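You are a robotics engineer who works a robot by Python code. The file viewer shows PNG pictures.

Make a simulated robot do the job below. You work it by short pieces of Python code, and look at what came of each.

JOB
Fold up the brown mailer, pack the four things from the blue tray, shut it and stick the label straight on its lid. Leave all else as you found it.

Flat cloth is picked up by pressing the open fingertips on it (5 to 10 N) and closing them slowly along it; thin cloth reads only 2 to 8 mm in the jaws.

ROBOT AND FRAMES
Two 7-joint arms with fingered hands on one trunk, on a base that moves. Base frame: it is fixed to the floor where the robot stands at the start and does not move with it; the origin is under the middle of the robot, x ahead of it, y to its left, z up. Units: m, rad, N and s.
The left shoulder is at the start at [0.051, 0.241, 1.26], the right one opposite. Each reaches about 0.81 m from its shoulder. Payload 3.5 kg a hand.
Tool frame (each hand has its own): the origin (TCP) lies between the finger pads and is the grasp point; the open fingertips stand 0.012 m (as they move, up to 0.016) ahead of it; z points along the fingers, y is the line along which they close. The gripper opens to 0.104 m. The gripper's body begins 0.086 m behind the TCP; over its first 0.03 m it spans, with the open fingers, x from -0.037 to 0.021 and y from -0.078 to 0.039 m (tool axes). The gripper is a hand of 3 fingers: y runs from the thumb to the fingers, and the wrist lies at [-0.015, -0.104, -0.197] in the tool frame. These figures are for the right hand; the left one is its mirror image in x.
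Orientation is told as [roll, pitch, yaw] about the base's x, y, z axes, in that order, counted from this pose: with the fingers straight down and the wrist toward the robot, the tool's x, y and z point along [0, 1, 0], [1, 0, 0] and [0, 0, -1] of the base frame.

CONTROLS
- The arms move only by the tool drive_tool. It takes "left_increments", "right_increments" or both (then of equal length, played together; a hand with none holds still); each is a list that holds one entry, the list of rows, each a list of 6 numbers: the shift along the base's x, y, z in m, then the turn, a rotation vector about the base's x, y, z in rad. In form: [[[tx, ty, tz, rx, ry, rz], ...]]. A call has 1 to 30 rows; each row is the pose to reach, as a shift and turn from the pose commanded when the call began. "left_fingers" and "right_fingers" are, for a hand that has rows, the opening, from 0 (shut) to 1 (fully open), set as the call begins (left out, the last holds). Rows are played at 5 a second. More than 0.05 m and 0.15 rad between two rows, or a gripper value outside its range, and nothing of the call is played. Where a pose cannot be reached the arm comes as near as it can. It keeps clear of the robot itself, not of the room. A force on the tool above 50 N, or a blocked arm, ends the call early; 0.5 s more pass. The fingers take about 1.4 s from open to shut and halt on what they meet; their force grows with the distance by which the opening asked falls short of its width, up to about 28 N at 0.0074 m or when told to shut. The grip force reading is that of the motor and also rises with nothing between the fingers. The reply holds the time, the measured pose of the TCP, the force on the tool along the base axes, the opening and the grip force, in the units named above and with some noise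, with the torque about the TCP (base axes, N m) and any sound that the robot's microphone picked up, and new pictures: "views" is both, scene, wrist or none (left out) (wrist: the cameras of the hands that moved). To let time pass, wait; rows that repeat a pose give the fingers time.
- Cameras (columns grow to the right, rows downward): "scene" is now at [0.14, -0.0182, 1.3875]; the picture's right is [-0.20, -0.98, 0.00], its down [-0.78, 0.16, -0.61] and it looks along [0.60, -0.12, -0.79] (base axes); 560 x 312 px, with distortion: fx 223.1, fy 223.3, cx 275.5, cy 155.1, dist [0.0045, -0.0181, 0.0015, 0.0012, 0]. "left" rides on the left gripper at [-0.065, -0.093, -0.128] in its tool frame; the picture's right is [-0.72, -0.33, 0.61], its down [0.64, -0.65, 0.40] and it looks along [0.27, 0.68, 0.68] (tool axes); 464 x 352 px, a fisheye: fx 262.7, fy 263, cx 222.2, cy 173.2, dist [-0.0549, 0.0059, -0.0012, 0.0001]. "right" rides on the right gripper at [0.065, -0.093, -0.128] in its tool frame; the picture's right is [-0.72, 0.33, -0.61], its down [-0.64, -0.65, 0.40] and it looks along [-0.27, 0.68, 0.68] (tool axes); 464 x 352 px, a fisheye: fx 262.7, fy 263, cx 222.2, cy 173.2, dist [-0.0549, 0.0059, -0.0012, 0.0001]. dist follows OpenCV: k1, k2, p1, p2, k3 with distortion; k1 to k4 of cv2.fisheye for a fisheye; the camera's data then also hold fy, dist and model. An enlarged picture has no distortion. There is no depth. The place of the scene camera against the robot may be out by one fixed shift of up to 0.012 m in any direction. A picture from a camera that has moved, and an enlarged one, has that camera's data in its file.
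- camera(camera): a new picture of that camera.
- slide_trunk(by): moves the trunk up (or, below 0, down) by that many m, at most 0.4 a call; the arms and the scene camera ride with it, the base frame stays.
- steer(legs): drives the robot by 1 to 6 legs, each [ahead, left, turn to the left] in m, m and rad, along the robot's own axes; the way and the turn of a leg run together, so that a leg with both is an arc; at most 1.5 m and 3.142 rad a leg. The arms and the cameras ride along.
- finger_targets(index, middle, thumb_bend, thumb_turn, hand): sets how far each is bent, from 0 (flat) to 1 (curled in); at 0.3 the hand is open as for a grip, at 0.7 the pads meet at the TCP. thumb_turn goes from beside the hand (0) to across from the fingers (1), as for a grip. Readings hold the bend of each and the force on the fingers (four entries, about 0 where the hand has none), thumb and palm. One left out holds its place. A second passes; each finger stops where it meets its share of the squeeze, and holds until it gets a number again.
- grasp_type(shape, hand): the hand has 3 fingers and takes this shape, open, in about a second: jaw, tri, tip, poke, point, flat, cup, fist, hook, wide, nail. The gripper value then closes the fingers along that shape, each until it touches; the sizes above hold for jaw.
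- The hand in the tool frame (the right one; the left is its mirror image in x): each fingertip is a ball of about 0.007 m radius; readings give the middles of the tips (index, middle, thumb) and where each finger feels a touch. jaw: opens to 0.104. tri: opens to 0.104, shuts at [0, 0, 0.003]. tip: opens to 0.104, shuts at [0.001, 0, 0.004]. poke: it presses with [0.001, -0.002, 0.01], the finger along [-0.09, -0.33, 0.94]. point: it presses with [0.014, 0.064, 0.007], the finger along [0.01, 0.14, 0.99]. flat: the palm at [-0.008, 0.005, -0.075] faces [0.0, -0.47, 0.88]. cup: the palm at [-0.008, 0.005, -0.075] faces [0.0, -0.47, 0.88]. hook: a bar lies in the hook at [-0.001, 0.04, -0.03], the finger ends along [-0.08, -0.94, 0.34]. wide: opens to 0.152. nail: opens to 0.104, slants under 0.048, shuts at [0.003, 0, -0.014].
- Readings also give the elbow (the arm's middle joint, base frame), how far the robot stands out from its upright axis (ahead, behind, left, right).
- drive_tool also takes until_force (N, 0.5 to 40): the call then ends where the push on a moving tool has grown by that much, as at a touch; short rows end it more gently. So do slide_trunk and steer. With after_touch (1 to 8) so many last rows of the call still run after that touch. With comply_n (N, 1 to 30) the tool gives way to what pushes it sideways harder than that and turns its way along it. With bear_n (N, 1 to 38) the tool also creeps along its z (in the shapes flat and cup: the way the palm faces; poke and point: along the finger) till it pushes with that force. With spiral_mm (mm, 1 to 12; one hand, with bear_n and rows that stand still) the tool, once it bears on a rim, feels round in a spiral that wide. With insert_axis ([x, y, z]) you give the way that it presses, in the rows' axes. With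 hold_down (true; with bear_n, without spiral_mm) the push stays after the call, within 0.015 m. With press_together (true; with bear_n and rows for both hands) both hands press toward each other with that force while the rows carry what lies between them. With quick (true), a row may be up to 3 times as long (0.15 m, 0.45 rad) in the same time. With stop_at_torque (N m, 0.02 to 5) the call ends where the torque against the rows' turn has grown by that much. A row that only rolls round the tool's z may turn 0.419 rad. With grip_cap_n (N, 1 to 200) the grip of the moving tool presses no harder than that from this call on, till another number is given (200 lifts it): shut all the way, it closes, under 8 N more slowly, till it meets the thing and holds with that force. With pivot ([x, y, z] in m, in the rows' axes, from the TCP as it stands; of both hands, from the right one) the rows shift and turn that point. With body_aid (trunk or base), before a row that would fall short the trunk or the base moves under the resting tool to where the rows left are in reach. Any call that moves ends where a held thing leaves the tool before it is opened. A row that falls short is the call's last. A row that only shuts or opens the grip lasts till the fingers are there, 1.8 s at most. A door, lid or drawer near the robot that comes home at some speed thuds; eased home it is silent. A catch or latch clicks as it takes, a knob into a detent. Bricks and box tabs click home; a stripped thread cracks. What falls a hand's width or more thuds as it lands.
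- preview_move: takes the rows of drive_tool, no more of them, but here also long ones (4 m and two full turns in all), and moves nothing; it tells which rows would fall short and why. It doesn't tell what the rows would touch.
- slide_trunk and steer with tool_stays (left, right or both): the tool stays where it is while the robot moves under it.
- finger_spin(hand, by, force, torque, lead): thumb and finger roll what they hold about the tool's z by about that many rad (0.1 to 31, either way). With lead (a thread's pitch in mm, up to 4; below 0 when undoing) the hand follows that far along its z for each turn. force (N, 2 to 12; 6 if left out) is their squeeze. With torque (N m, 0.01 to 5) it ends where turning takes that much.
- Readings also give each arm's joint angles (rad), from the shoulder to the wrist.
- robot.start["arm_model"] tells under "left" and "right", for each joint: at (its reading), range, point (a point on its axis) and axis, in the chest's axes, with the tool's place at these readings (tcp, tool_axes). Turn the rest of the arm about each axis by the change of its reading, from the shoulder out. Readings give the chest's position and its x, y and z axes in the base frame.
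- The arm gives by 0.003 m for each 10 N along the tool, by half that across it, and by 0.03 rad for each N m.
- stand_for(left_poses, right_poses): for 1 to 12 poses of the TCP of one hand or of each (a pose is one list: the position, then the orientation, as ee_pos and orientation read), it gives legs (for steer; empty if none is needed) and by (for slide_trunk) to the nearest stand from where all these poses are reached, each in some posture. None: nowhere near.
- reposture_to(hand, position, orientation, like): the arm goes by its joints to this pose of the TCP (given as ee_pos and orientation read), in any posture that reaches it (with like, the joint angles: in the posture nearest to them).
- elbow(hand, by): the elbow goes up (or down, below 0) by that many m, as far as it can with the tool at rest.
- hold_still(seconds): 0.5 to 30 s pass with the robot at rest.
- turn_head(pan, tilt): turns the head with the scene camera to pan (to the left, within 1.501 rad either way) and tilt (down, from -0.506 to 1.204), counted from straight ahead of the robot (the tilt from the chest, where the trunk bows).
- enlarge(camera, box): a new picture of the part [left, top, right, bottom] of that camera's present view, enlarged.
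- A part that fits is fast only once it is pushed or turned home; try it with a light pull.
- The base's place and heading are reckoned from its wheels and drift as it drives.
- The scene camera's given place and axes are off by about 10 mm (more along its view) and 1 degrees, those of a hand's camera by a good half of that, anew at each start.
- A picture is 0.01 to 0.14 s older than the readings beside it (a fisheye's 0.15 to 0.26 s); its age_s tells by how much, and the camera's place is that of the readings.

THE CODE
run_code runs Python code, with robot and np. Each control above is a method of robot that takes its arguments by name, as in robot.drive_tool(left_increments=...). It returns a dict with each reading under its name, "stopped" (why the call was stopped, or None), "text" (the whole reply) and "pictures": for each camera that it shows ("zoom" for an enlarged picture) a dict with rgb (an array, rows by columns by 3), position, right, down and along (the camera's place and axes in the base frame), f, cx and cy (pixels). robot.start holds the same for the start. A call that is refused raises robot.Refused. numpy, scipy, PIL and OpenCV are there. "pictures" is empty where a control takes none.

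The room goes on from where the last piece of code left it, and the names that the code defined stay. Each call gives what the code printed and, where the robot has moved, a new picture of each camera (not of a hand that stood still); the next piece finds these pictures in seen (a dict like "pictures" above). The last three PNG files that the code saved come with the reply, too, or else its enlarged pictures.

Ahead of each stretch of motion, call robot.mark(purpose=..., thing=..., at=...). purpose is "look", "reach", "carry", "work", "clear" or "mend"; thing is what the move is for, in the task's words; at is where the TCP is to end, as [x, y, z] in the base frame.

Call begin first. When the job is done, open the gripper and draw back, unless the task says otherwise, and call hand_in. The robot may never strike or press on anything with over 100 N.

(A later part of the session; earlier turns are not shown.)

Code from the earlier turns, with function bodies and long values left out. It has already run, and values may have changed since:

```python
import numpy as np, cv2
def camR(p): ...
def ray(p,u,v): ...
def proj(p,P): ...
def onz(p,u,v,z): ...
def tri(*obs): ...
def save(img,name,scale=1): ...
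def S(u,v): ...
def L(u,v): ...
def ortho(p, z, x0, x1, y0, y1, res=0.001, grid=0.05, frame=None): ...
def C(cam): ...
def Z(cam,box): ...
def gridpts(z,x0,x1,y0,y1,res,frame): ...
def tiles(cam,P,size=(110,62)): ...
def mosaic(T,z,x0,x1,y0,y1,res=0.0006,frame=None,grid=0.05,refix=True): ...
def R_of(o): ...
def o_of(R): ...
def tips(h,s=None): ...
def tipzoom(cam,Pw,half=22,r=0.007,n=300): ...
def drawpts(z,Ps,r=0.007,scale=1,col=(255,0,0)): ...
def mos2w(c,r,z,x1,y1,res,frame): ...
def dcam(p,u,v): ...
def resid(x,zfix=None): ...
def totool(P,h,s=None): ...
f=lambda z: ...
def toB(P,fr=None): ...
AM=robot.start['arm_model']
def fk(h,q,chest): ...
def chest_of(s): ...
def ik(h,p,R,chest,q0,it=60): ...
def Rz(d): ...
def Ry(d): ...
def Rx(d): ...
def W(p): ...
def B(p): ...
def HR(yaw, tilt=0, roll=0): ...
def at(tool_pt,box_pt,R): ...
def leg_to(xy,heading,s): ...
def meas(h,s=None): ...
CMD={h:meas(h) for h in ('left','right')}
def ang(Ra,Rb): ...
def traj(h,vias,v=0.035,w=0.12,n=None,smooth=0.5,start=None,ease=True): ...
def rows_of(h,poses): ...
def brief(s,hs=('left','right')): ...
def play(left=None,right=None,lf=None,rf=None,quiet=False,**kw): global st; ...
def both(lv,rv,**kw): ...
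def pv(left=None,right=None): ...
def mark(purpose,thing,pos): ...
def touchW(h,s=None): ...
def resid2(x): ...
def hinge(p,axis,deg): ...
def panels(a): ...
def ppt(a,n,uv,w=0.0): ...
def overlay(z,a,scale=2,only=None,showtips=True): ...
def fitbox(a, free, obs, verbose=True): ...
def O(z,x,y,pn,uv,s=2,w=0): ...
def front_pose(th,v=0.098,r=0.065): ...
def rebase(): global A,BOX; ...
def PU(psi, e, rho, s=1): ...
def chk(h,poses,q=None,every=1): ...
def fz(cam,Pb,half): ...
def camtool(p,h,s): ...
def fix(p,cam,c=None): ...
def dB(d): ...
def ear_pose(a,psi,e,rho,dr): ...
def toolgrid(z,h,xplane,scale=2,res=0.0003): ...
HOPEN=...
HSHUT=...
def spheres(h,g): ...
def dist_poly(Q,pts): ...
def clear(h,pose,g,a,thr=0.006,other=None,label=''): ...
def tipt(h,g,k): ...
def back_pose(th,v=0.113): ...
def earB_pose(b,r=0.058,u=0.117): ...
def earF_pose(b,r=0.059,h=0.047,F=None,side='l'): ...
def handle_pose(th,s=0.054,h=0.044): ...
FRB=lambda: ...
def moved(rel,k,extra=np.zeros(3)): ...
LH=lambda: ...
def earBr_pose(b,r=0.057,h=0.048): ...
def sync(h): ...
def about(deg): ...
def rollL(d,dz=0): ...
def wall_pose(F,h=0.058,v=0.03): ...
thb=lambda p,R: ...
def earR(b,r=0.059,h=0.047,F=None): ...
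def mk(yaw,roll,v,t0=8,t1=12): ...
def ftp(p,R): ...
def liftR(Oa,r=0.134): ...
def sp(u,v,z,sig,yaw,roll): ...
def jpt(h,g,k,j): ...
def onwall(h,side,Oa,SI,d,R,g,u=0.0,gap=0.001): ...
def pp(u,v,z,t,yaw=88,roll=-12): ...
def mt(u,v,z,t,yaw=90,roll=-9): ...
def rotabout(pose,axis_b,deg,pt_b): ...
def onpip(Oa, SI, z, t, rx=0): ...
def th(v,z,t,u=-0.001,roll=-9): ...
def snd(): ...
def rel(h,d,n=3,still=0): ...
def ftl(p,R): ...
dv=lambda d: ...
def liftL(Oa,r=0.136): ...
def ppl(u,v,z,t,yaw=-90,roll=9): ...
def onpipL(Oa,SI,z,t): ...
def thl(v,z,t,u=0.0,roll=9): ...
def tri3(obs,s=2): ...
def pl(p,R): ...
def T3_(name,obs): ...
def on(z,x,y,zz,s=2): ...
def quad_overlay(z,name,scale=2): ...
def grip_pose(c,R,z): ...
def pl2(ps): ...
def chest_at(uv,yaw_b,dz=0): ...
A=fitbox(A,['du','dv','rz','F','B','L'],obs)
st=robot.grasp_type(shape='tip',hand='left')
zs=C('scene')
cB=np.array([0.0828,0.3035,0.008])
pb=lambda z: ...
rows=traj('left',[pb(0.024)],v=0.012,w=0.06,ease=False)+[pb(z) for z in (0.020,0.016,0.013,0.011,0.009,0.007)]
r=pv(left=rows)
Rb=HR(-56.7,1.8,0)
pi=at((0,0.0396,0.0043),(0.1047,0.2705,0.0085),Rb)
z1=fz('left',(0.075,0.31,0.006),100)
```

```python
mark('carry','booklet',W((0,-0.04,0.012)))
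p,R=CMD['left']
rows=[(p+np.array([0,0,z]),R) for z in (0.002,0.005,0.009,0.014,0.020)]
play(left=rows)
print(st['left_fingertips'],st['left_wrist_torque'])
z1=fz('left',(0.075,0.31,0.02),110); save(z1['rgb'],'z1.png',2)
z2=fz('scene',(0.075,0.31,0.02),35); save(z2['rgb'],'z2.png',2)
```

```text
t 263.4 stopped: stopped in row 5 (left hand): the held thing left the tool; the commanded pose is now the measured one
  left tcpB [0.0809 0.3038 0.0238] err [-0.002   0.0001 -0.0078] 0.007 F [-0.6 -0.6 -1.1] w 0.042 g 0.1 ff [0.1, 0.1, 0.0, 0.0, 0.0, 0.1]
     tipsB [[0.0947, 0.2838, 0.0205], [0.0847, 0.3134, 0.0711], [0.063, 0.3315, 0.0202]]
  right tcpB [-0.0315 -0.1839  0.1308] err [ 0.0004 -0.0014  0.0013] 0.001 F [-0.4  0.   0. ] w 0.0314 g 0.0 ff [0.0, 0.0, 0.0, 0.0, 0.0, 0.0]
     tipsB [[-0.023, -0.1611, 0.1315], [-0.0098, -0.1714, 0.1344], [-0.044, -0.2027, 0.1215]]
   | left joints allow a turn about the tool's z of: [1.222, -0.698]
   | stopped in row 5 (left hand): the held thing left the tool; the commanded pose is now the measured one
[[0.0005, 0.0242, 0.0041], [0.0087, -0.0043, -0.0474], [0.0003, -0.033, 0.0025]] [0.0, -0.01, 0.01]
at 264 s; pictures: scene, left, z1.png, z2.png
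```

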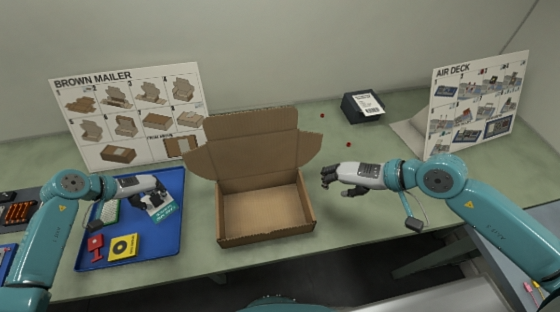

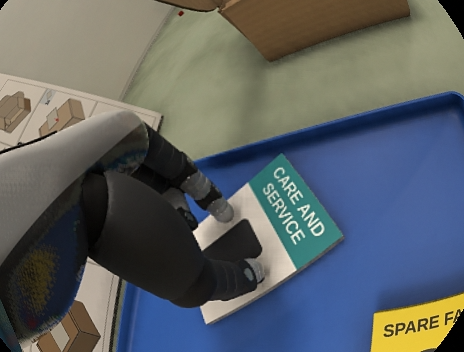

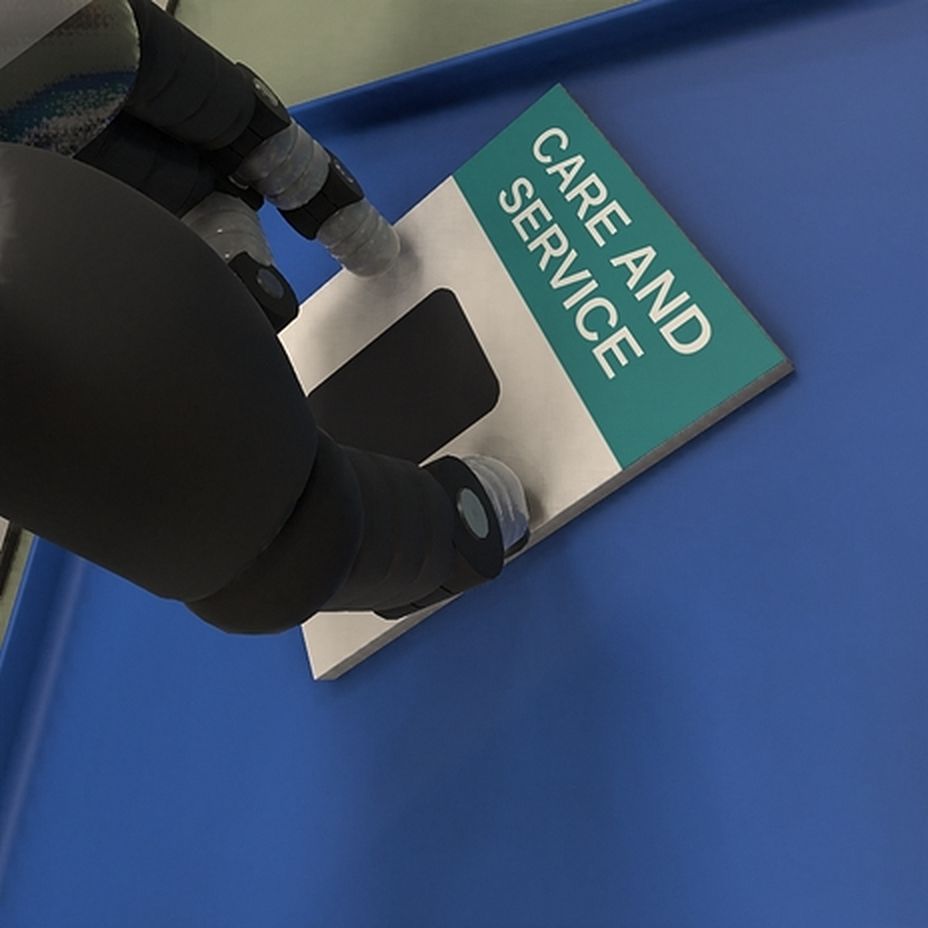

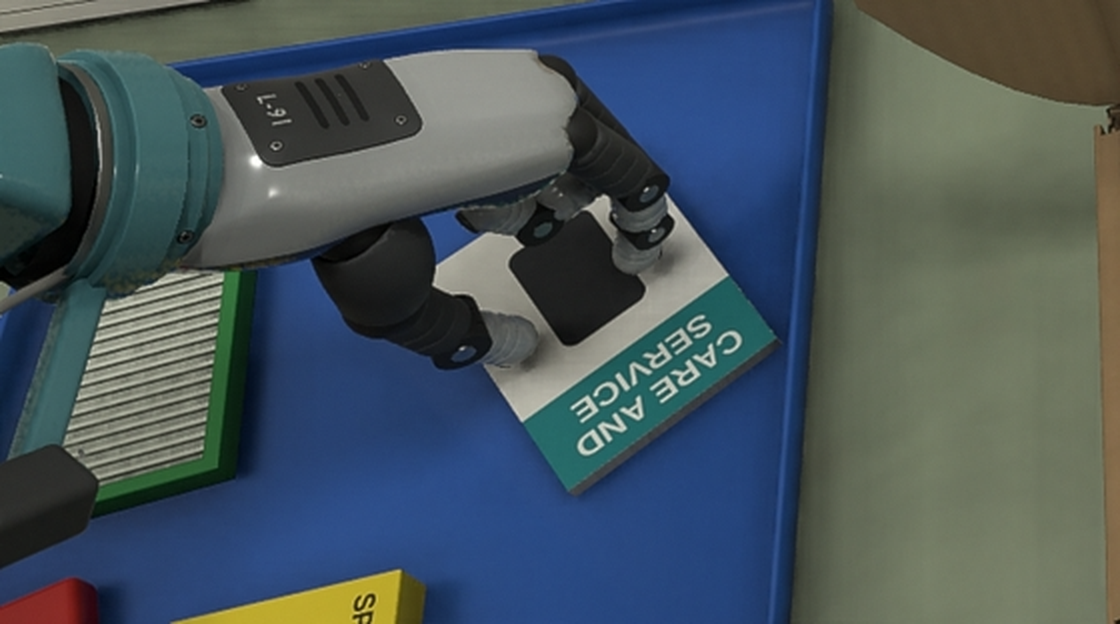

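```python
cs=[on(z1,x,y,0.008) for x,y in [(559,84),(787,358),(316,679)]]
print(np.round(cs,4), np.linalg.norm(cs[0]-cs[1]), np.linalg.norm(cs[2]-cs[1]))
cB=(cs[0]+cs[2])/2; d=cs[2]-cs[1]; angB=np.degrees(np.arctan2(d[1],d[0])); print(cB,angB)
for j in robot.start['arm_model']['left']['joints'] if 'joints' in robot.start['arm_model']['left'] else []: print(j)
print(robot.start['arm_model']['left'])
for hd in (angB,angB-180,-135,-125):
    vias=[(W((cB[0],cB[1],0.04)),HR(h_,0,0)) for h_ in np.linspace(-56.7,hd,4)[1:]]+[(W((cB[0],cB[1],0.012)),HR(hd,0,0))]
    print(hd); r=pv(left=traj('left',vias,v=0.03,w=0.14))
```

```text
[[0.0571 0.245  0.008 ]
 [0.0164 0.3058 0.008 ]
 [0.1036 0.3637 0.008 ]] 0.07323150685519304 0.10460356453891473
[0.0804 0.3043 0.008 ] 33.569832279552124
{'at': [0.42761, -0.05829, -0.41364, 2.27591, -0.19094, -2.00905, 0.3002], 'range': [[-1.15192, 2.96706], [-0.40143, 2.56563], [-2.56563, 2.56563], [0.03491, 2.51327], [-2.86234, 2.86234], [-2.00713, 2.00713], [-3.00197, 3.00197]], 'point': [[0.02, 0.1735, 0.0], [0.02, 0.2405, 0.0], [0.0575, 0.2352, -0.0822], [0.1685, 0.2114, -0.2625], [0.2249, 0.1788, -0.1952], [0.2928, 0.1281, -0.0259], [0.3296, 0.1281, -0.0668]], 'axis': [[0.0, -1.0, 0.0], [0.91, 0.0, 0.4147], [-0.414, 0.0583, 0.9084], [-0.3879, -0.9141, -0.1181], [-0.3588, 0.2678, -0.8942], [-0.2197, -0.9553, -0.1979], [-0.6692, -0.0001, 0.7431]], 'slides': [False, False, False, False, False, False, False], 'tcp': [0.4141, 0.113, -0.2133], 'tool_axes': [[-0.0001, 1.0, 0.0], [0.9962, 0.0001, 0.0873], [0.0873, 0.0, -0.9962]]}
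33.569832279552124
PREVIEW 14 rows: every row is in reach
left fingertips at the last pose, as now bent (base frame): [[0.627, 0.441, 0.809], [0.612, 0.439, 0.861], [0.612, 0.426, 0.811]]
-146.43016772044788
PREVIEW 14 rows: left hand would fall short: row 12, 13, 14 (row 12: the arm is stretched; short by 0.002 m and 0.122 rad; the last pose is in reach with the trunk moved by -0.1 m; with body_aid the robot looks for a place from which the rows are in reach)
left fingertips at the last pose, as now bent (base frame): [[0.616, 0.432, 0.809], [0.631, 0.434, 0.861], [0.631, 0.447, 0.811]]
-135
PREVIEW 12 rows: left hand would fall short: row 11, 12 (row 11: the arm is stretched; short by 0.009 m and 0.052 rad; the last pose is in reach with the trunk moved by -0.1 m; with body_aid the robot looks for a place from which the rows are in reach)
left fingertips at the last pose, as now bent (base frame): [[0.617, 0.431, 0.809], [0.631, 0.436, 0.861], [0.628, 0.449, 0.811]]
-125
PREVIEW 11 rows: left hand would fall short: row 11 (row 11: the arm is stretched; short by 0.009 m and 0.0 rad; the last pose is in reach with the trunk moved by -0.1 m; with body_aid the robot looks for a place from which the rows are in reach)
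left fingertips at the last pose, as now bent (base frame): [[0.618, 0.43, 0.809], [0.631, 0.437, 0.861], [0.626, 0.45, 0.811]]
at 265 s; pictures: scene, left
```

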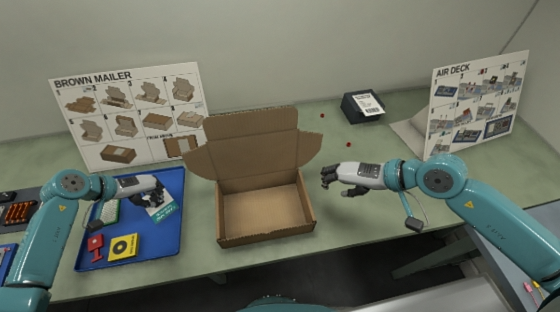

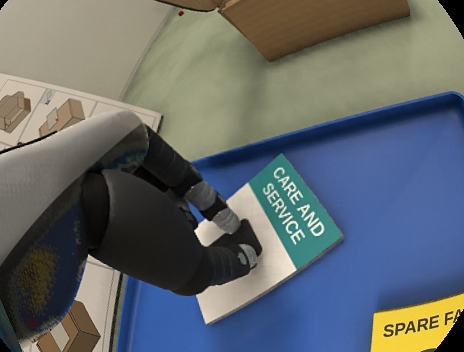

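```python
vias=[(W((cB[0],cB[1],0.034)),HR(-30,0,0)),(W((cB[0],cB[1],0.036)),HR(0,0,0)),(W((cB[0],cB[1],0.030)),HR(angB,0.6,2.5))]
rows=traj('left',vias,v=0.03,w=0.14)
for k in (len(rows)//2,len(rows)-1): clear('left',rows[k],1.0,A,thr=0.035,label=str(k))
clear('left',(W((cB[0],cB[1],0.012)),HR(angB,0.6,2.5)),1.0,A,thr=0.035,label='low')
q=chk('left',rows,every=4)
print(HOPEN,HSHUT)
```

```text
6 {'m_tip|table': 27, 't_tip|table': 29, 'i_tip|table': 29, 'm_dist|table': 31, 't_dist|table': 33, 'i_dist|table': 33}
12 {'m_tip|table': 23, 't_tip|table': 23, 'i_tip|table': 24, 't_dist|table': 27, 'm_dist|table': 27, 'i_dist|table': 28, 'cam|Wl': 31}
low {'m_tip|table': 5, 't_tip|table': 5, 'i_tip|table': 6, 't_dist|table': 9, 'm_dist|table': 9, 'i_dist|table': 10, 'i_mid|table': 27, 'm_mid|table': 28, 'cam|Wl': 29, 't_mid|table': 30}
0 0.0000 [ 0.32  0.4  -0.13  1.37 -2.17  1.19  2.15] elb [-0.25  0.4   0.24] wr [0.027 0.401 0.22 ] cam [-0.029  0.342  0.151]
4 0.0000 [ 0.17  0.29 -0.05  1.62 -2.62  1.11  2.76] elb [-0.29  0.37  0.22] wr [-0.01   0.359  0.232] cam [-0.031  0.281  0.162]
6 0.0032 [ 0.13  0.18 -0.    1.68 -2.86  1.11  3.  ] elb [-0.3   0.34  0.21] wr [-0.021  0.338  0.232] cam [-0.021  0.253  0.163]
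7 0.0202 [ 0.12  0.13  0.08  1.68 -2.86  1.11  3.  ] elb [-0.3   0.32  0.21] wr [-0.025  0.346  0.229] cam [-0.013  0.24   0.164]
8 0.0383 [ 0.11  0.07  0.15  1.68 -2.86  1.08  3.  ] elb [-0.31  0.31  0.2 ] wr [-0.032  0.354  0.223] cam [-0.004  0.227  0.162]
9 0.0560 [ 0.09  0.02  0.22  1.69 -2.86  1.05  3.  ] elb [-0.31  0.3   0.2 ] wr [-0.041  0.359  0.215] cam [0.007 0.215 0.16 ]
10 0.0732 [ 0.07 -0.04  0.3   1.69 -2.86  1.    3.  ] elb [-0.32  0.28  0.2 ] wr [-0.053  0.362  0.205] cam [0.02  0.205 0.158]
11 0.0897 [ 0.05 -0.12  0.37  1.7  -2.86  0.94  3.  ] elb [-0.33  0.26  0.2 ] wr [-0.066  0.362  0.194] cam [0.034 0.197 0.155]
12 0.0976 [ 0.04 -0.16  0.41  1.7  -2.86  0.9   3.  ] elb [-0.33  0.25  0.2 ] wr [-0.073  0.36   0.188] cam [0.041 0.193 0.154]
{'i': [(-0.012, 0.026, -0.079), (-0.009, 0.0417, -0.037), (-0.007, 0.049, -0.0135), (-0.0056, 0.0573, 0.002)], 'm': [(0.015, 0.026, -0.079), (0.013, 0.0645, -0.04), (0.0115, 0.0655, -0.012), (0.0107, 0.0588, 0.004)], 't': [(-0.006, -0.04, -0.092), (-0.003, -0.047, -0.05), (0, -0.054, -0.018), (0, -0.0586, 0.0025)]} {'i': [(-0.012, 0.026, -0.079), (-0.009, 0.023, -0.034), (-0.007, 0.015, -0.011), (-0.006, 0.007, 0.004)], 'm': [(0.015, 0.026, -0.079), (0.013, 0.037, -0.026), (0.0115, 0.021, -0.004), (0.011, 0.007, 0.004)], 't': [(-0.006, -0.04, -0.092), (-0.003, -0.029, -0.051), (0, -0.016, -0.017), (0, -0.008, 0.003)]}
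at 265 s; pictures: none, as the robot has not moved
```

```python
rng=np.random.default_rng(0); rg=np.array(AM['left']['range']); ch=chest_of(st)
def sols(h,pose,ch,N=120):
    out=[]; rg=np.array(AM[h]['range'])
    for _ in range(N):
        q0=rng.uniform(rg[:,0],rg[:,1]); q,e,pts=ik(h,pose[0],pose[1],ch,q0,80)
        if e<5e-4: out.append((q,B(pts[3])))
    return out
for hd in (33.6,0):
    S=sols('left',(W((cB[0],cB[1],0.02)),HR(hd,0,0)),ch)
    print(hd,len(S))
    for q,e in sorted(S,key=lambda s:(s[0][5]>0,s[0][4]))[::3]: print(q.round(2),e.round(2))
r=pv(left=rows); print(r.keys())
```

```text
33.6 54
[ 0.2  -0.4   0.34  1.63 -0.59 -1.    0.29] [-0.28  0.18  0.23]
[ 0.2  -0.39  0.34  1.63 -0.59 -1.    0.29] [-0.28  0.18  0.23]
[ 0.19 -0.36  0.3   1.63 -0.58 -1.03  0.33] [-0.28  0.19  0.22]
[ 0.16 -0.24  0.17  1.63 -0.53 -1.09  0.45] [-0.29  0.22  0.21]
[ 0.15 -0.12  0.03  1.63 -0.46 -1.16  0.59] [-0.29  0.25  0.21]
[ 0.15  0.02 -0.11  1.63 -0.39 -1.22  0.73] [-0.29  0.29  0.21]
[ 0.32  0.45 -0.63  1.63 -0.09 -1.34  1.24] [-0.26  0.4   0.24]
[ 0.84  0.71 -1.45  1.63  0.26 -1.29  1.79] [-0.17  0.46  0.33]
[ 1.12  0.69 -1.85  1.63  0.39 -1.22  2.02] [-0.14  0.46  0.37]
[ 1.44  0.54 -2.35  1.63  0.54 -1.07  2.34] [-0.09  0.42  0.43]
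[ 1.47  0.51 -2.4   1.63  0.56 -1.05  2.38] [-0.09  0.42  0.44]
[ 0.89  0.71 -1.53  1.63 -2.86  1.28 -1.31] [-0.17  0.46  0.34]
[ 1.06  0.7  -1.77  1.63 -2.78  1.24 -1.17] [-0.15  0.46  0.36]
[ 1.28  0.64 -2.08  1.63 -2.68  1.16 -0.98] [-0.12  0.45  0.4 ]
[ 1.34  0.61 -2.18  1.63 -2.65  1.13 -0.92] [-0.11  0.44  0.41]
[ 1.54  0.43 -2.54  1.63 -2.54  0.99 -0.65] [-0.07  0.4   0.45]
[ 0.16 -0.24  0.17  1.63  2.61  1.09 -2.69] [-0.29  0.21  0.21]
[ 0.18  0.16 -0.26  1.63  2.84  1.27 -2.25] [-0.29  0.33  0.21]
0 48
[ 0.27 -0.4   0.56  1.66 -0.07 -1.08 -0.65] [-0.27  0.18  0.23]
[ 0.15 -0.12  0.23  1.66  0.03 -1.09 -0.28] [-0.3   0.25  0.21]
[ 0.12  0.06  0.05  1.66  0.1  -1.07 -0.06] [-0.3  0.3  0.2]
[ 0.13  0.26 -0.15  1.66  0.16 -1.05  0.18] [-0.3   0.36  0.21]
[ 1.46  0.69 -2.4   1.66  0.19 -0.69  2.03] [-0.11  0.46  0.44]
[ 1.16  0.84 -1.93  1.66  0.26 -0.76  1.61] [-0.16  0.49  0.39]
[ 0.4   0.72 -0.81  1.66  0.27 -0.92  0.84] [-0.25  0.47  0.28]
[ 0.52  0.79 -1.01  1.66  0.29 -0.89  0.99] [-0.24  0.48  0.3 ]
[ 0.78  0.86 -1.39  1.66  0.29 -0.83  1.25] [-0.2   0.49  0.34]
[ 0.43  0.74 -0.86  1.66 -2.86  0.91 -2.26] [-0.25  0.47  0.29]
[ 0.43  0.74 -0.86  1.66 -2.86  0.91 -2.26] [-0.25  0.47  0.29]
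[ 1.03  0.86 -1.74  1.66 -2.86  0.78 -1.66] [-0.17  0.49  0.38]
[ 0.43  0.74 -0.86  1.66 -2.86  0.91 -2.26] [-0.25  0.47  0.29]
[ 0.43  0.74 -0.86  1.66 -2.86  0.91 -2.26] [-0.25  0.47  0.29]
[ 0.44  0.75 -0.88  1.66 -2.86  0.91 -2.24] [-0.25  0.47  0.29]
[ 0.43  0.74 -0.86  1.66 -2.86  0.91 -2.26] [-0.25  0.47  0.29]
PREVIEW 13 rows: every row is in reach
left fingertips at the last pose, as now bent (base frame): [[0.627, 0.441, 0.827], [0.614, 0.437, 0.88], [0.612, 0.426, 0.829]]
dict_keys(['stopped', 'text', 'every row is in reach', 'left fingertips at the last pose, as now bent (base frame)', 'pictures'])
at 265 s; pictures: scene
```

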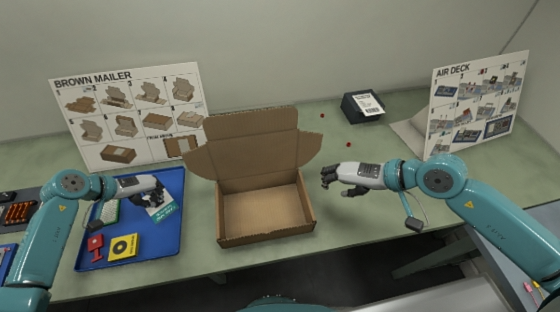

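```python
print(on(zs,178,343,0).round(3),on(zs,365,318,0).round(3))
mark('reach','booklet',W((cB[0],cB[1],0.012)))
st=robot.slide_trunk(by=-0.1,tool_stays='both'); sync('left'); sync('right'); brief(st)
print(st['chest position'],st['left_joint angles'],st['right_joint angles'])
hB=angB-180
vias=[(W((cB[0],cB[1],0.036)),HR(-80,0,0)),(W((cB[0],cB[1],0.038)),HR(-120,0,0)),(W((cB[0],cB[1],0.034)),HR(hB,0.6,2.5))]
rows=traj('left',vias,v=0.03,w=0.14)
q=chk('left',rows+[(W((cB[0],cB[1],0.008)),HR(hB,0.6,2.5))],every=4)
r=pv(left=rows+[(W((cB[0],cB[1],0.008)),HR(hB,0.6,2.5))])
```

```text
[0.253 0.557 0.   ] [0.245 0.248 0.   ]
t 266.8 stopped: None
  left tcpB [0.0802 0.3027 0.025 ] err [0. 0. 0.] 0.009 F [0.1 0.3 1. ] w 0.0 g 3.7 ff [0.0, 0.1, 0.1, 0.1, 0.1, 0.0]
     tipsB [[0.0824, 0.2972, 0.0206], [0.0841, 0.3119, 0.079], [0.0763, 0.3073, 0.0226]]
  right tcpB [-0.0315 -0.1837  0.1312] err [0. 0. 0.] 0.001 F [ 0.3  0.3 -0.3] w 0.0314 g 0.0 ff [0.0, 0.0, 0.0, 0.0, 0.0, 0.0]
     tipsB [[-0.023, -0.1609, 0.1319], [-0.0098, -0.1712, 0.1348], [-0.0439, -0.2025, 0.1219]]
[0.2857, 0.069, 1.206] [0.353, 0.504, -0.072, 1.742, -2.114, 1.428, 2.347] [-0.223, 0.956, 0.169, 2.447, -1.901, 0.977, 2.749]
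0 0.0000 [ 0.39  0.51 -0.09  1.71 -2.07  1.46  2.29] elb [-0.23  0.43  0.15] wr [0.039 0.406 0.221] cam [-0.024  0.355  0.152]
4 0.0000 [ 0.62  0.54 -0.25  1.46 -1.88  1.69  1.84] elb [-0.18  0.43  0.18] wr [0.096 0.409 0.234] cam [0.016 0.398 0.165]
8 0.0000 [ 0.83  0.5  -0.44  1.2  -1.84  1.91  1.38] elb [-0.13  0.42  0.21] wr [0.146 0.387 0.235] cam [0.071 0.417 0.166]
12 0.0000 [ 0.99  0.47 -0.68  1.04 -1.8   2.01  0.96] elb [-0.1   0.41  0.24] wr [0.173 0.358 0.231] cam [0.12  0.415 0.158]
13 0.0000 [ 0.97  0.45 -0.7   0.96 -1.83  1.95  0.89] elb [-0.1   0.4   0.23] wr [0.173 0.358 0.205] cam [0.12  0.415 0.132]
PREVIEW 14 rows: every row is in reach
left fingertips at the last pose, as now bent (base frame): [[0.619, 0.435, 0.805], [0.63, 0.437, 0.863], [0.626, 0.442, 0.806]]
at 267 s; pictures: scene, left
```

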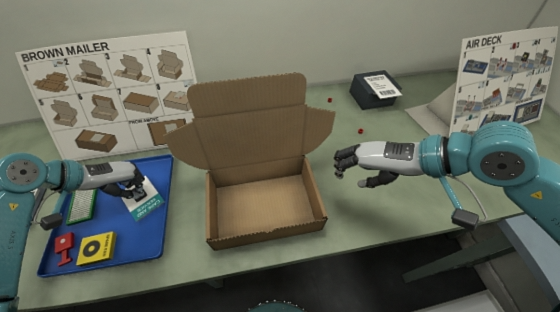

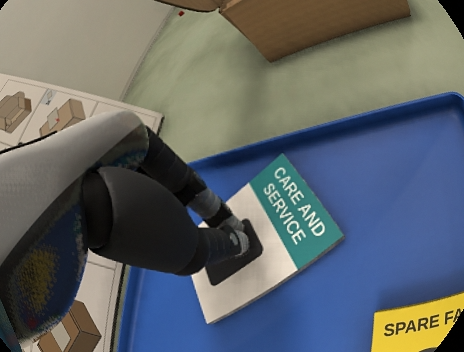

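```python
play(left=rows,lf=1.0)
st=robot.grasp_type(shape='wide',hand='left'); brief(st,['left']); print(st['left_fingertips'],st['left_bend'],st['left_joint angles'])
z1=fz('left',(0.08,0.304,0.015),120); save(z1['rgb'],'z1.png',2)
z2=fz('scene',(0.08,0.304,0.02),40); save(z2['rgb'],'z2.png',2)
```

```text
t 271.9 stopped: None
  left tcpB [0.081  0.3044 0.0336] err [ 0.0007  0.0001 -0.0004] 0.010 F [ 0.1 -1.3  0.5] w 0.1041 g 0.1 ff [0.0, 0.1, 0.0, 0.0, 0.0, 0.0]
     tipsB [[0.0333, 0.2727, 0.0325], [0.088, 0.3015, 0.0807], [0.1309, 0.3381, 0.0318]]
  right tcpB [-0.0317 -0.1837  0.1309] err [-0.0002 -0.     -0.0003] 0.001 F [-0.3  0.1 -1.1] w 0.0314 g 0.0 ff [0.0, 0.1, 0.0, 0.1, 0.1, 0.0]
     tipsB [[-0.0232, -0.1609, 0.1316], [-0.01, -0.1712, 0.1345], [-0.0442, -0.2025, 0.1216]]
   | left joints allow a turn about the tool's z of: [4.363, -2.443]
t 272.8 stopped: None
  left tcpB [0.0812 0.3044 0.0337] err [ 0.0006  0.     -0.0001] 0.006 F [-0.3  0.3 -0.1] w 0.149 g 0.1 ff [0.0, 0.0, 0.0, 0.0, 0.0, 0.0]
     tipsB [[0.0091, 0.2646, 0.0472], [0.0234, 0.2523, 0.0448], [0.1493, 0.3535, 0.0463]]
[[-0.0063, 0.0822, -0.0128], [0.0117, 0.0771, -0.0095], [-0.0023, -0.0837, -0.0138]] [0.15, 0.2, 0.0, 1.0] [1.077, 0.555, -0.937, 1.037, -1.585, 1.876, 0.965]
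at 273 s; pictures: scene, left, z1.png, z2.png
```

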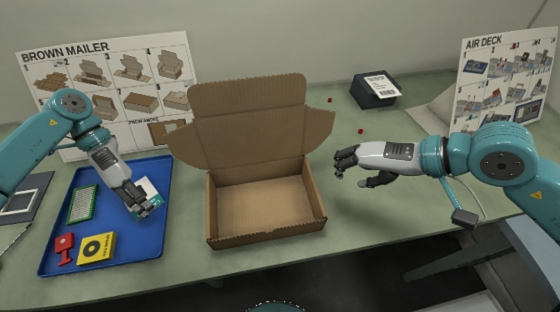

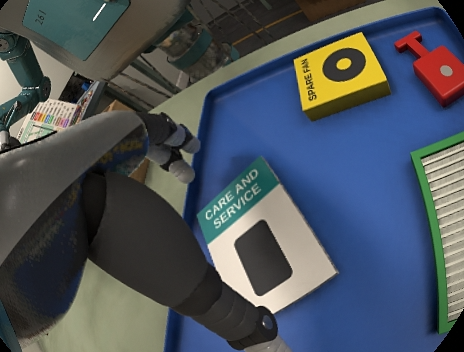

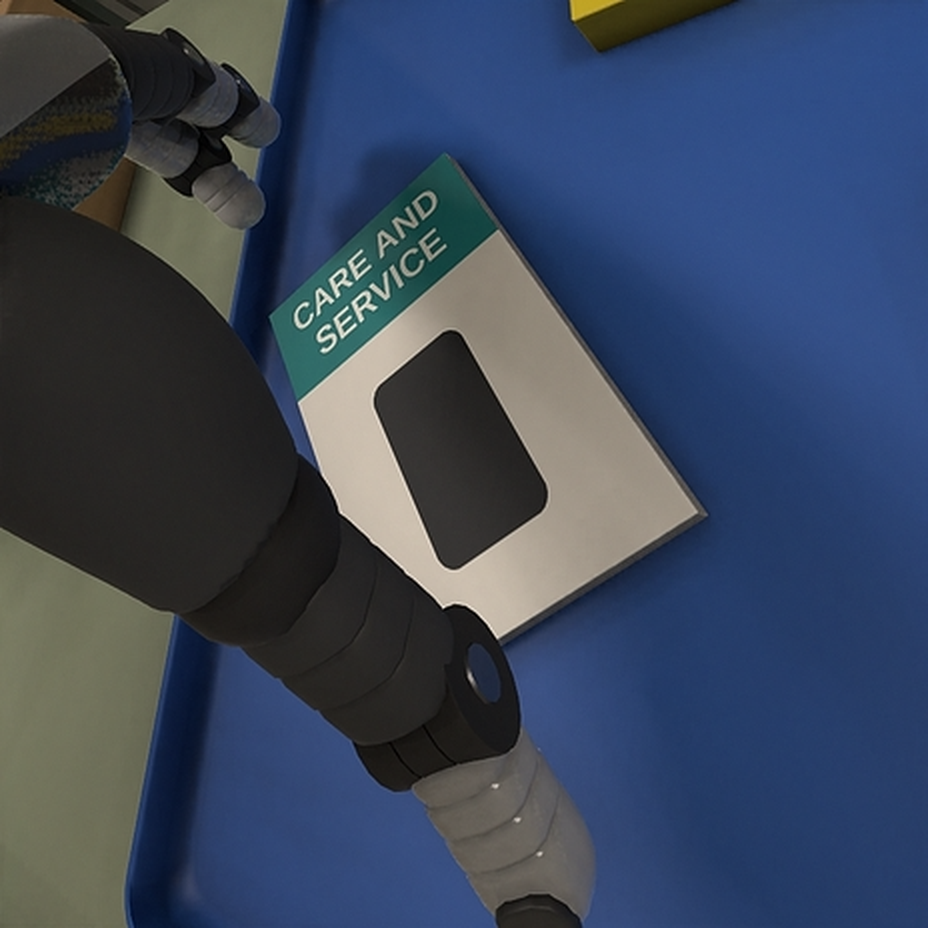

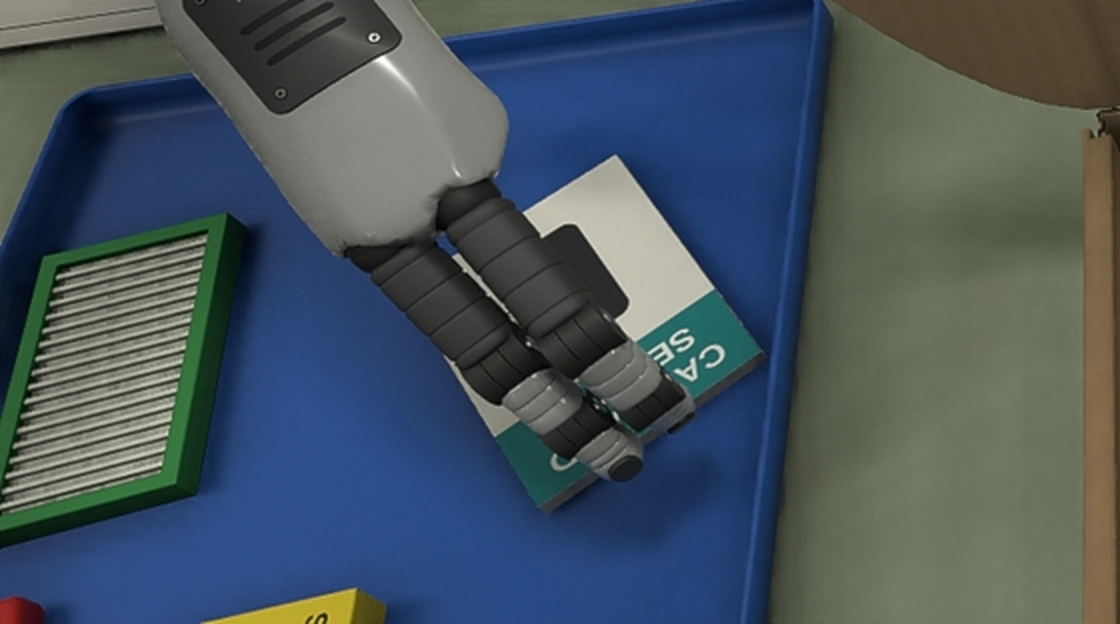

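```python
cs2=[on(z1,x,y,0.008) for x,y in [(271,318),(447,154),(700,513)]]
print(np.round(cs2,4), np.linalg.norm(cs2[0]-cs2[1]), np.linalg.norm(cs2[2]-cs2[1]))
cB2=(cs2[0]+cs2[2])/2; d=cs2[2]-cs2[1]; angB2=np.degrees(np.arctan2(d[1],d[0])); print(cB2,angB2)
zl2=C('left'); save(zl2['rgb'],'l.png',2)
```

```text
[[0.057  0.244  0.008 ]
 [0.0164 0.3057 0.008 ]
 [0.1032 0.3631 0.008 ]] 0.07387367190417123 0.10409323301392273
[0.0801 0.3036 0.008 ] 33.43338300244256
at 273 s; pictures: l.png
```

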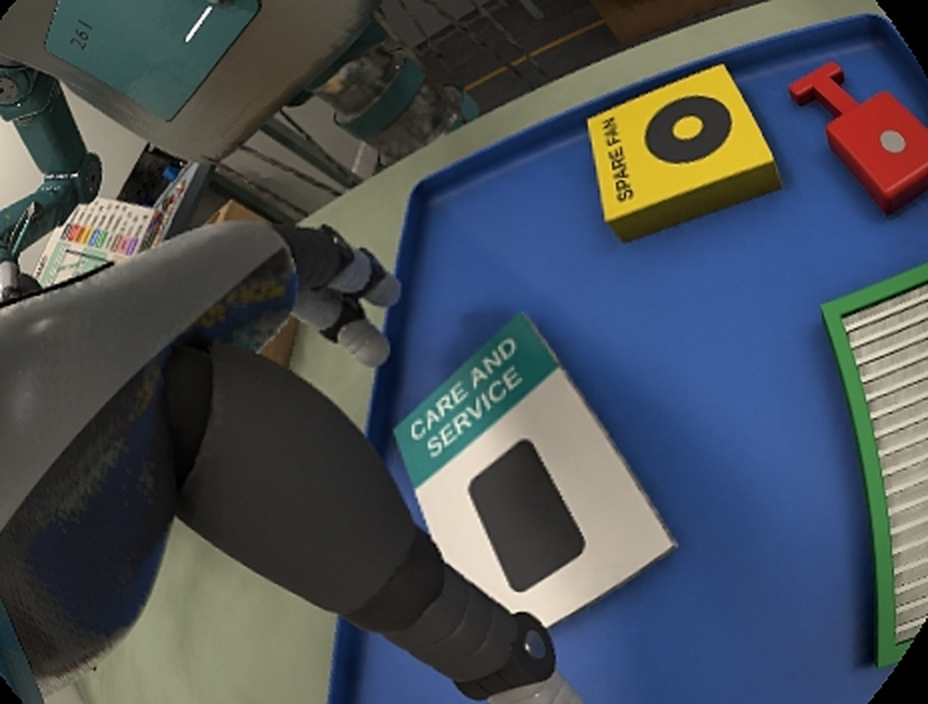

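```python
cB=np.array([0.0802,0.304,0.008]); Rb=HR(hB,0.6,2.5)
pb=lambda z:(W((cB[0],cB[1],z))-Rb@np.array([0.001,0,0]),Rb)
play(left=[pb(0.028),pb(0.023),pb(0.020),pb(0.020)],lf=0.745)
print(st['left_fingertips'],st['left_bend'])
z1=fz('left',(0.08,0.304,0.01),120); save(z1['rgb'],'z1.png',2)
z2=fz('scene',(0.04,0.28,0.015),20); save(z2['rgb'],'z2.png',2)
```

```text
t 274.2 stopped: None
  left tcpB [0.0791 0.305  0.0186] err [-0.0005  0.0001 -0.0014] 0.010 F [0.2 0.6 0.2] w 0.1193 g 0.1 ff [0.0, 0.0, 0.0, 0.1, 0.1, 0.1]
     tipsB [[0.0233, 0.2743, 0.0189], [0.032, 0.2607, 0.0196], [0.1352, 0.3424, 0.0206]]
  right tcpB [-0.0317 -0.1837  0.1309] err [-0.0002 -0.     -0.0003] 0.001 F [ 0.5 -0.2  0.5] w 0.0314 g 0.0 ff [0.0, 0.0, 0.1, 0.0, 0.1, 0.1]
     tipsB [[-0.0232, -0.1609, 0.1316], [-0.01, -0.1712, 0.1345], [-0.0442, -0.2025, 0.1216]]
   | left joints allow a turn about the tool's z of: [4.363, -2.443]
[[-0.0055, 0.0635, 0.0002], [0.0106, 0.0638, 0.0004], [0.0002, -0.0674, -0.0029]] [0.28, 0.28, 0.08, 1.0]
at 274 s; pictures: scene, left, z1.png, z2.png
```

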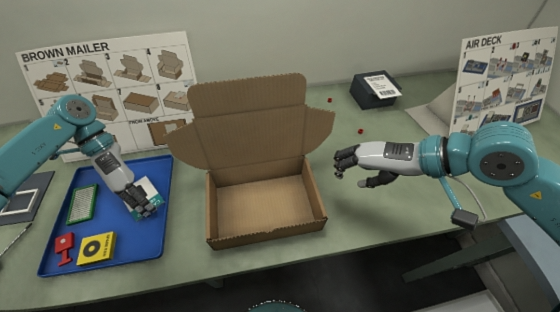

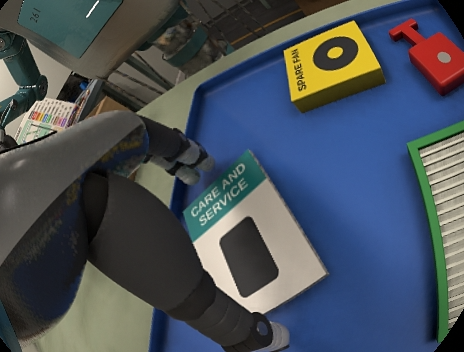

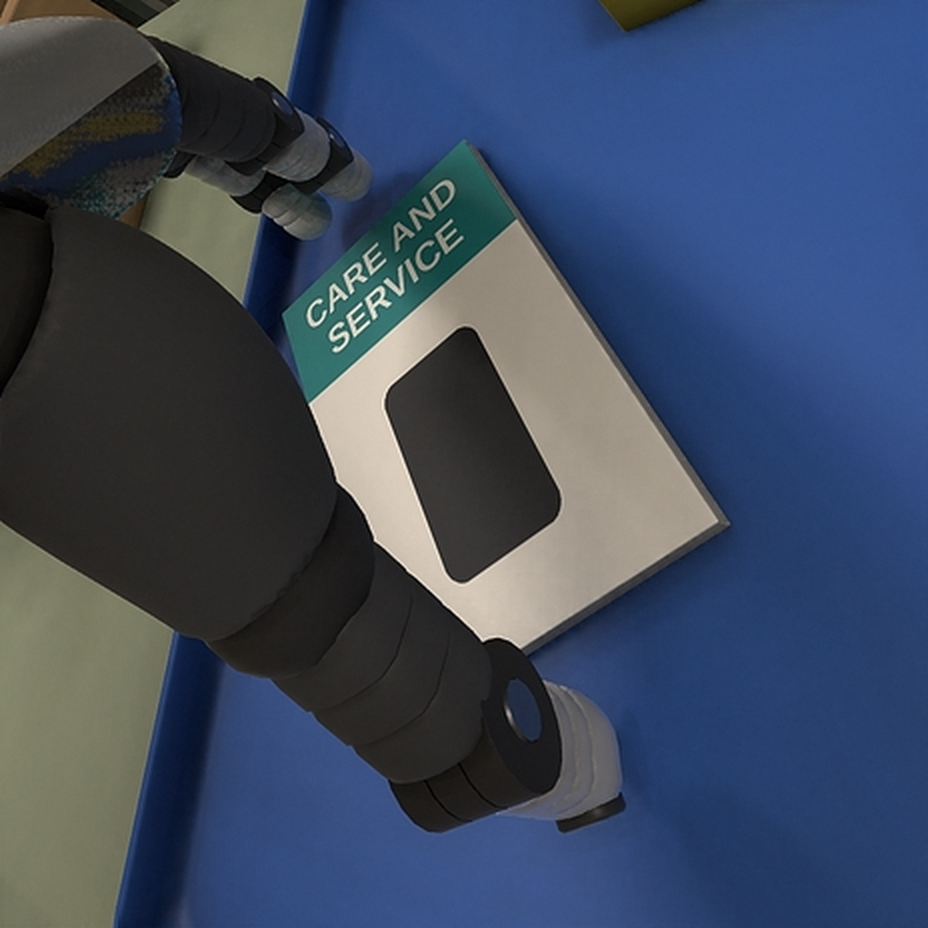

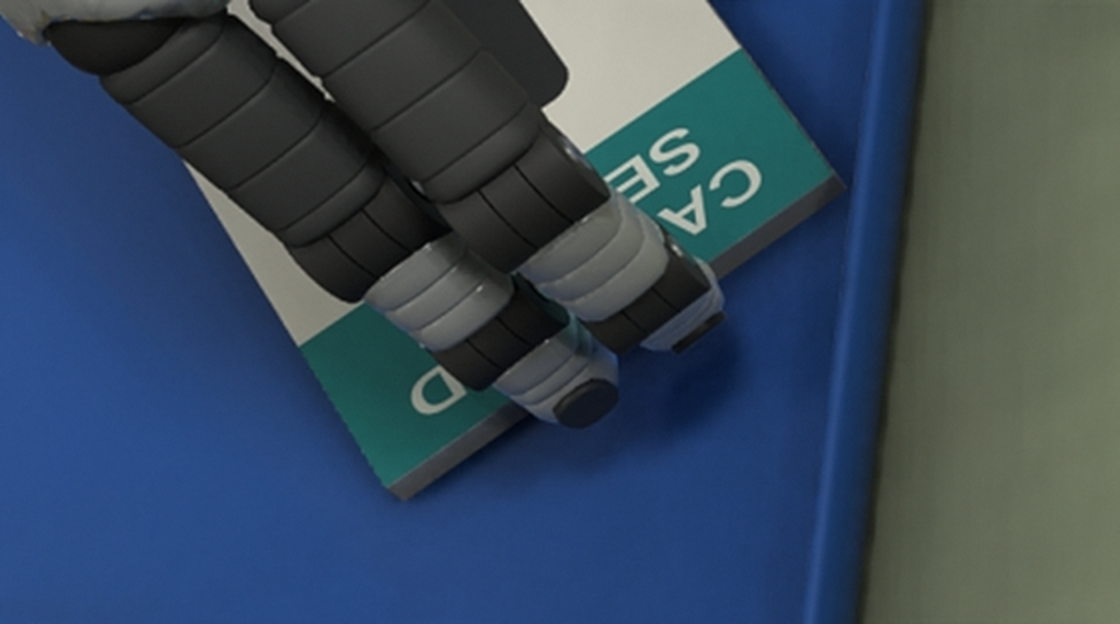

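```python
Rb=HR(hB,0.8,4.5)
pb=lambda z:(W((cB[0],cB[1],z))-Rb@np.array([0.000,-0.0012,0.002]),Rb)
play(left=[pb(z) for z in (0.015,0.013,0.011,0.0095,0.008,0.0065,0.005)],lf=0.70,until_force=2.5)
print(st['left_fingertips'],st['left_bend'])
z1=fz('left',(0.08,0.304,0.01),120); save(z1['rgb'],'z1.png',2)
z2=fz('scene',(0.04,0.28,0.01),16); save(z2['rgb'],'z2.png',2)
```

```text
t 275.9 stopped: stopped in row 6 (left hand): the force on the tool changed by as much as was asked; the commanded pose now lies on the row's line, as far along as the tool got
  left tcpB [0.0784 0.3024 0.0116] err [-0.0008 -0.0011  0.0046] 0.004 F [-0.2  0.6  3.3] w 0.1002 g 3.2 ff [4.3, 1.5, 0.0, 0.0, 5.2, 0.0]
     tipsB [[0.0272, 0.2759, 0.0087], [0.0366, 0.2615, 0.0099], [0.1277, 0.3342, 0.0094]]
  right tcpB [-0.0319 -0.1838  0.131 ] err [-0.0005 -0.0002 -0.0002] 0.001 F [ 0.4 -0.2 -0.4] w 0.0314 g 0.1 ff [0.0, 0.0, 0.0, 0.1, 0.0, 0.0]
     tipsB [[-0.0234, -0.1611, 0.1317], [-0.0103, -0.1714, 0.1346], [-0.0444, -0.2027, 0.1217]]
   | left_touch: [[-0.0059, 0.0512, 0.0033], [0.0092, 0.054, 0.0083], [-0.0002, -0.0537, 0.0037]]
   | left joints allow a turn about the tool's z of: [4.538, -1.92]
   | stopped in row 6 (left hand): the force on the tool changed by as much as was asked; the commanded pose now lies on the row's line, as far along as the tool got
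[[-0.0062, 0.0573, 0.0031], [0.011, 0.0573, 0.0033], [0.0003, -0.0587, 0.0015]] [0.33, 0.32, 0.3, 0.97]
at 276 s; pictures: scene, left, z1.png, z2.png
```

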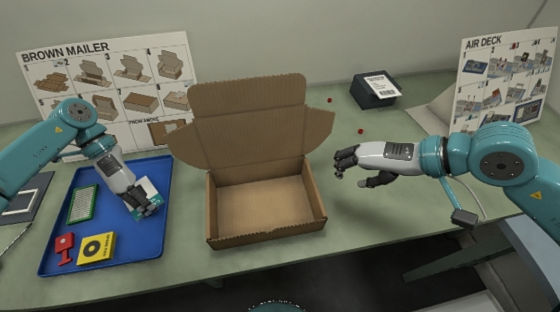

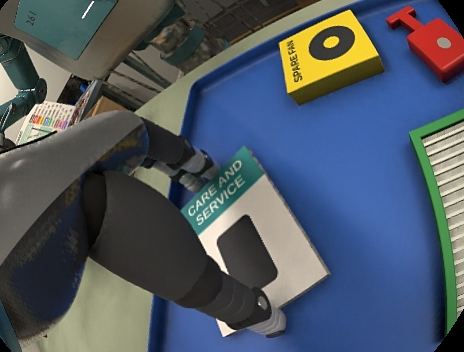

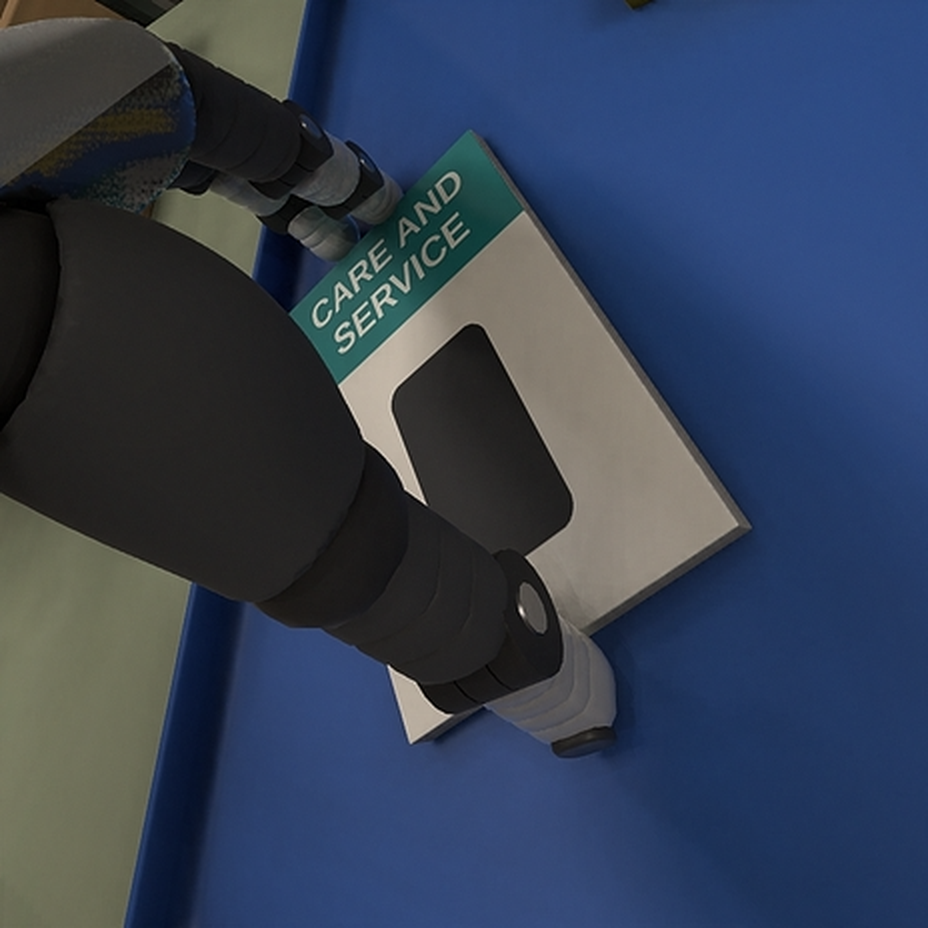

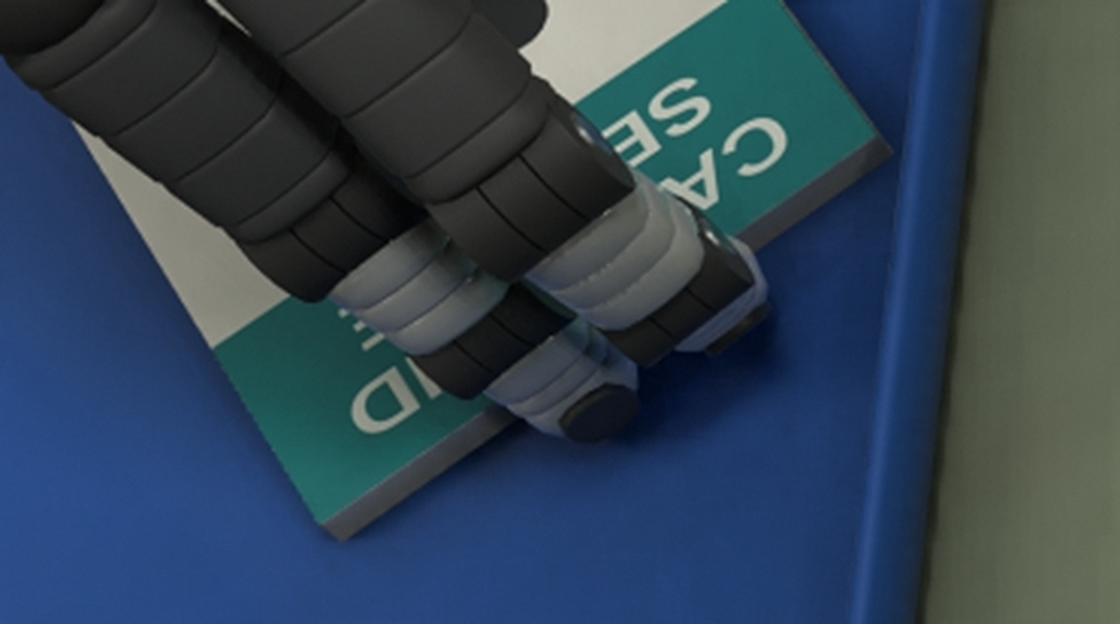

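```python
mark('carry','booklet',W((0,-0.03,0.013)))
p,R=CMD['left']
rows=[(p+np.array([0,0,z]),R) for z in (0.0,0.002,0.005,0.010,0.016,0.022)]
play(left=rows,lf=0.6,grip_cap_n=4)
print(st['left_fingertips'],st['left_wrist_torque'])
z1=fz('left',(0.08,0.304,0.03),120); save(z1['rgb'],'z1.png',2)
z2=fz('scene',(0.08,0.304,0.03),35); save(z2['rgb'],'z2.png',2)
```

```text
t 277.6 stopped: stopped in row 6 (left hand): the held thing left the tool; the commanded pose is now the measured one
  left tcpB [0.079  0.3041 0.0244] err [ 0.0005  0.0018 -0.0082] 0.004 F [ 0.   0.4 -0.2] w 0.0927 g 3.9 ff [0.0, 0.0, 0.0, 0.0, 0.0, 0.1]
     tipsB [[0.0347, 0.2814, 0.0195], [0.0401, 0.2661, 0.0215], [0.1206, 0.3314, 0.019]]
  right tcpB [-0.0315 -0.1838  0.1309] err [-0.     -0.0001 -0.0003] 0.001 F [ 0.1  0.2 -0.2] w 0.0314 g 0.0 ff [0.1, 0.0, 0.0, 0.1, 0.0, 0.1]
     tipsB [[-0.023, -0.161, 0.1316], [-0.0098, -0.1713, 0.1345], [-0.044, -0.2026, 0.1216]]
   | left joints allow a turn about the tool's z of: [4.363, -2.443]
   | stopped in row 6 (left hand): the held thing left the tool; the commanded pose is now the measured one
[[-0.0058, 0.0494, 0.0051], [0.0101, 0.0533, 0.0043], [-0.0004, -0.0499, 0.0048]] [-0.01, 0.02, 0.0]
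at 278 s; pictures: scene, left, z1.png, z2.png
```

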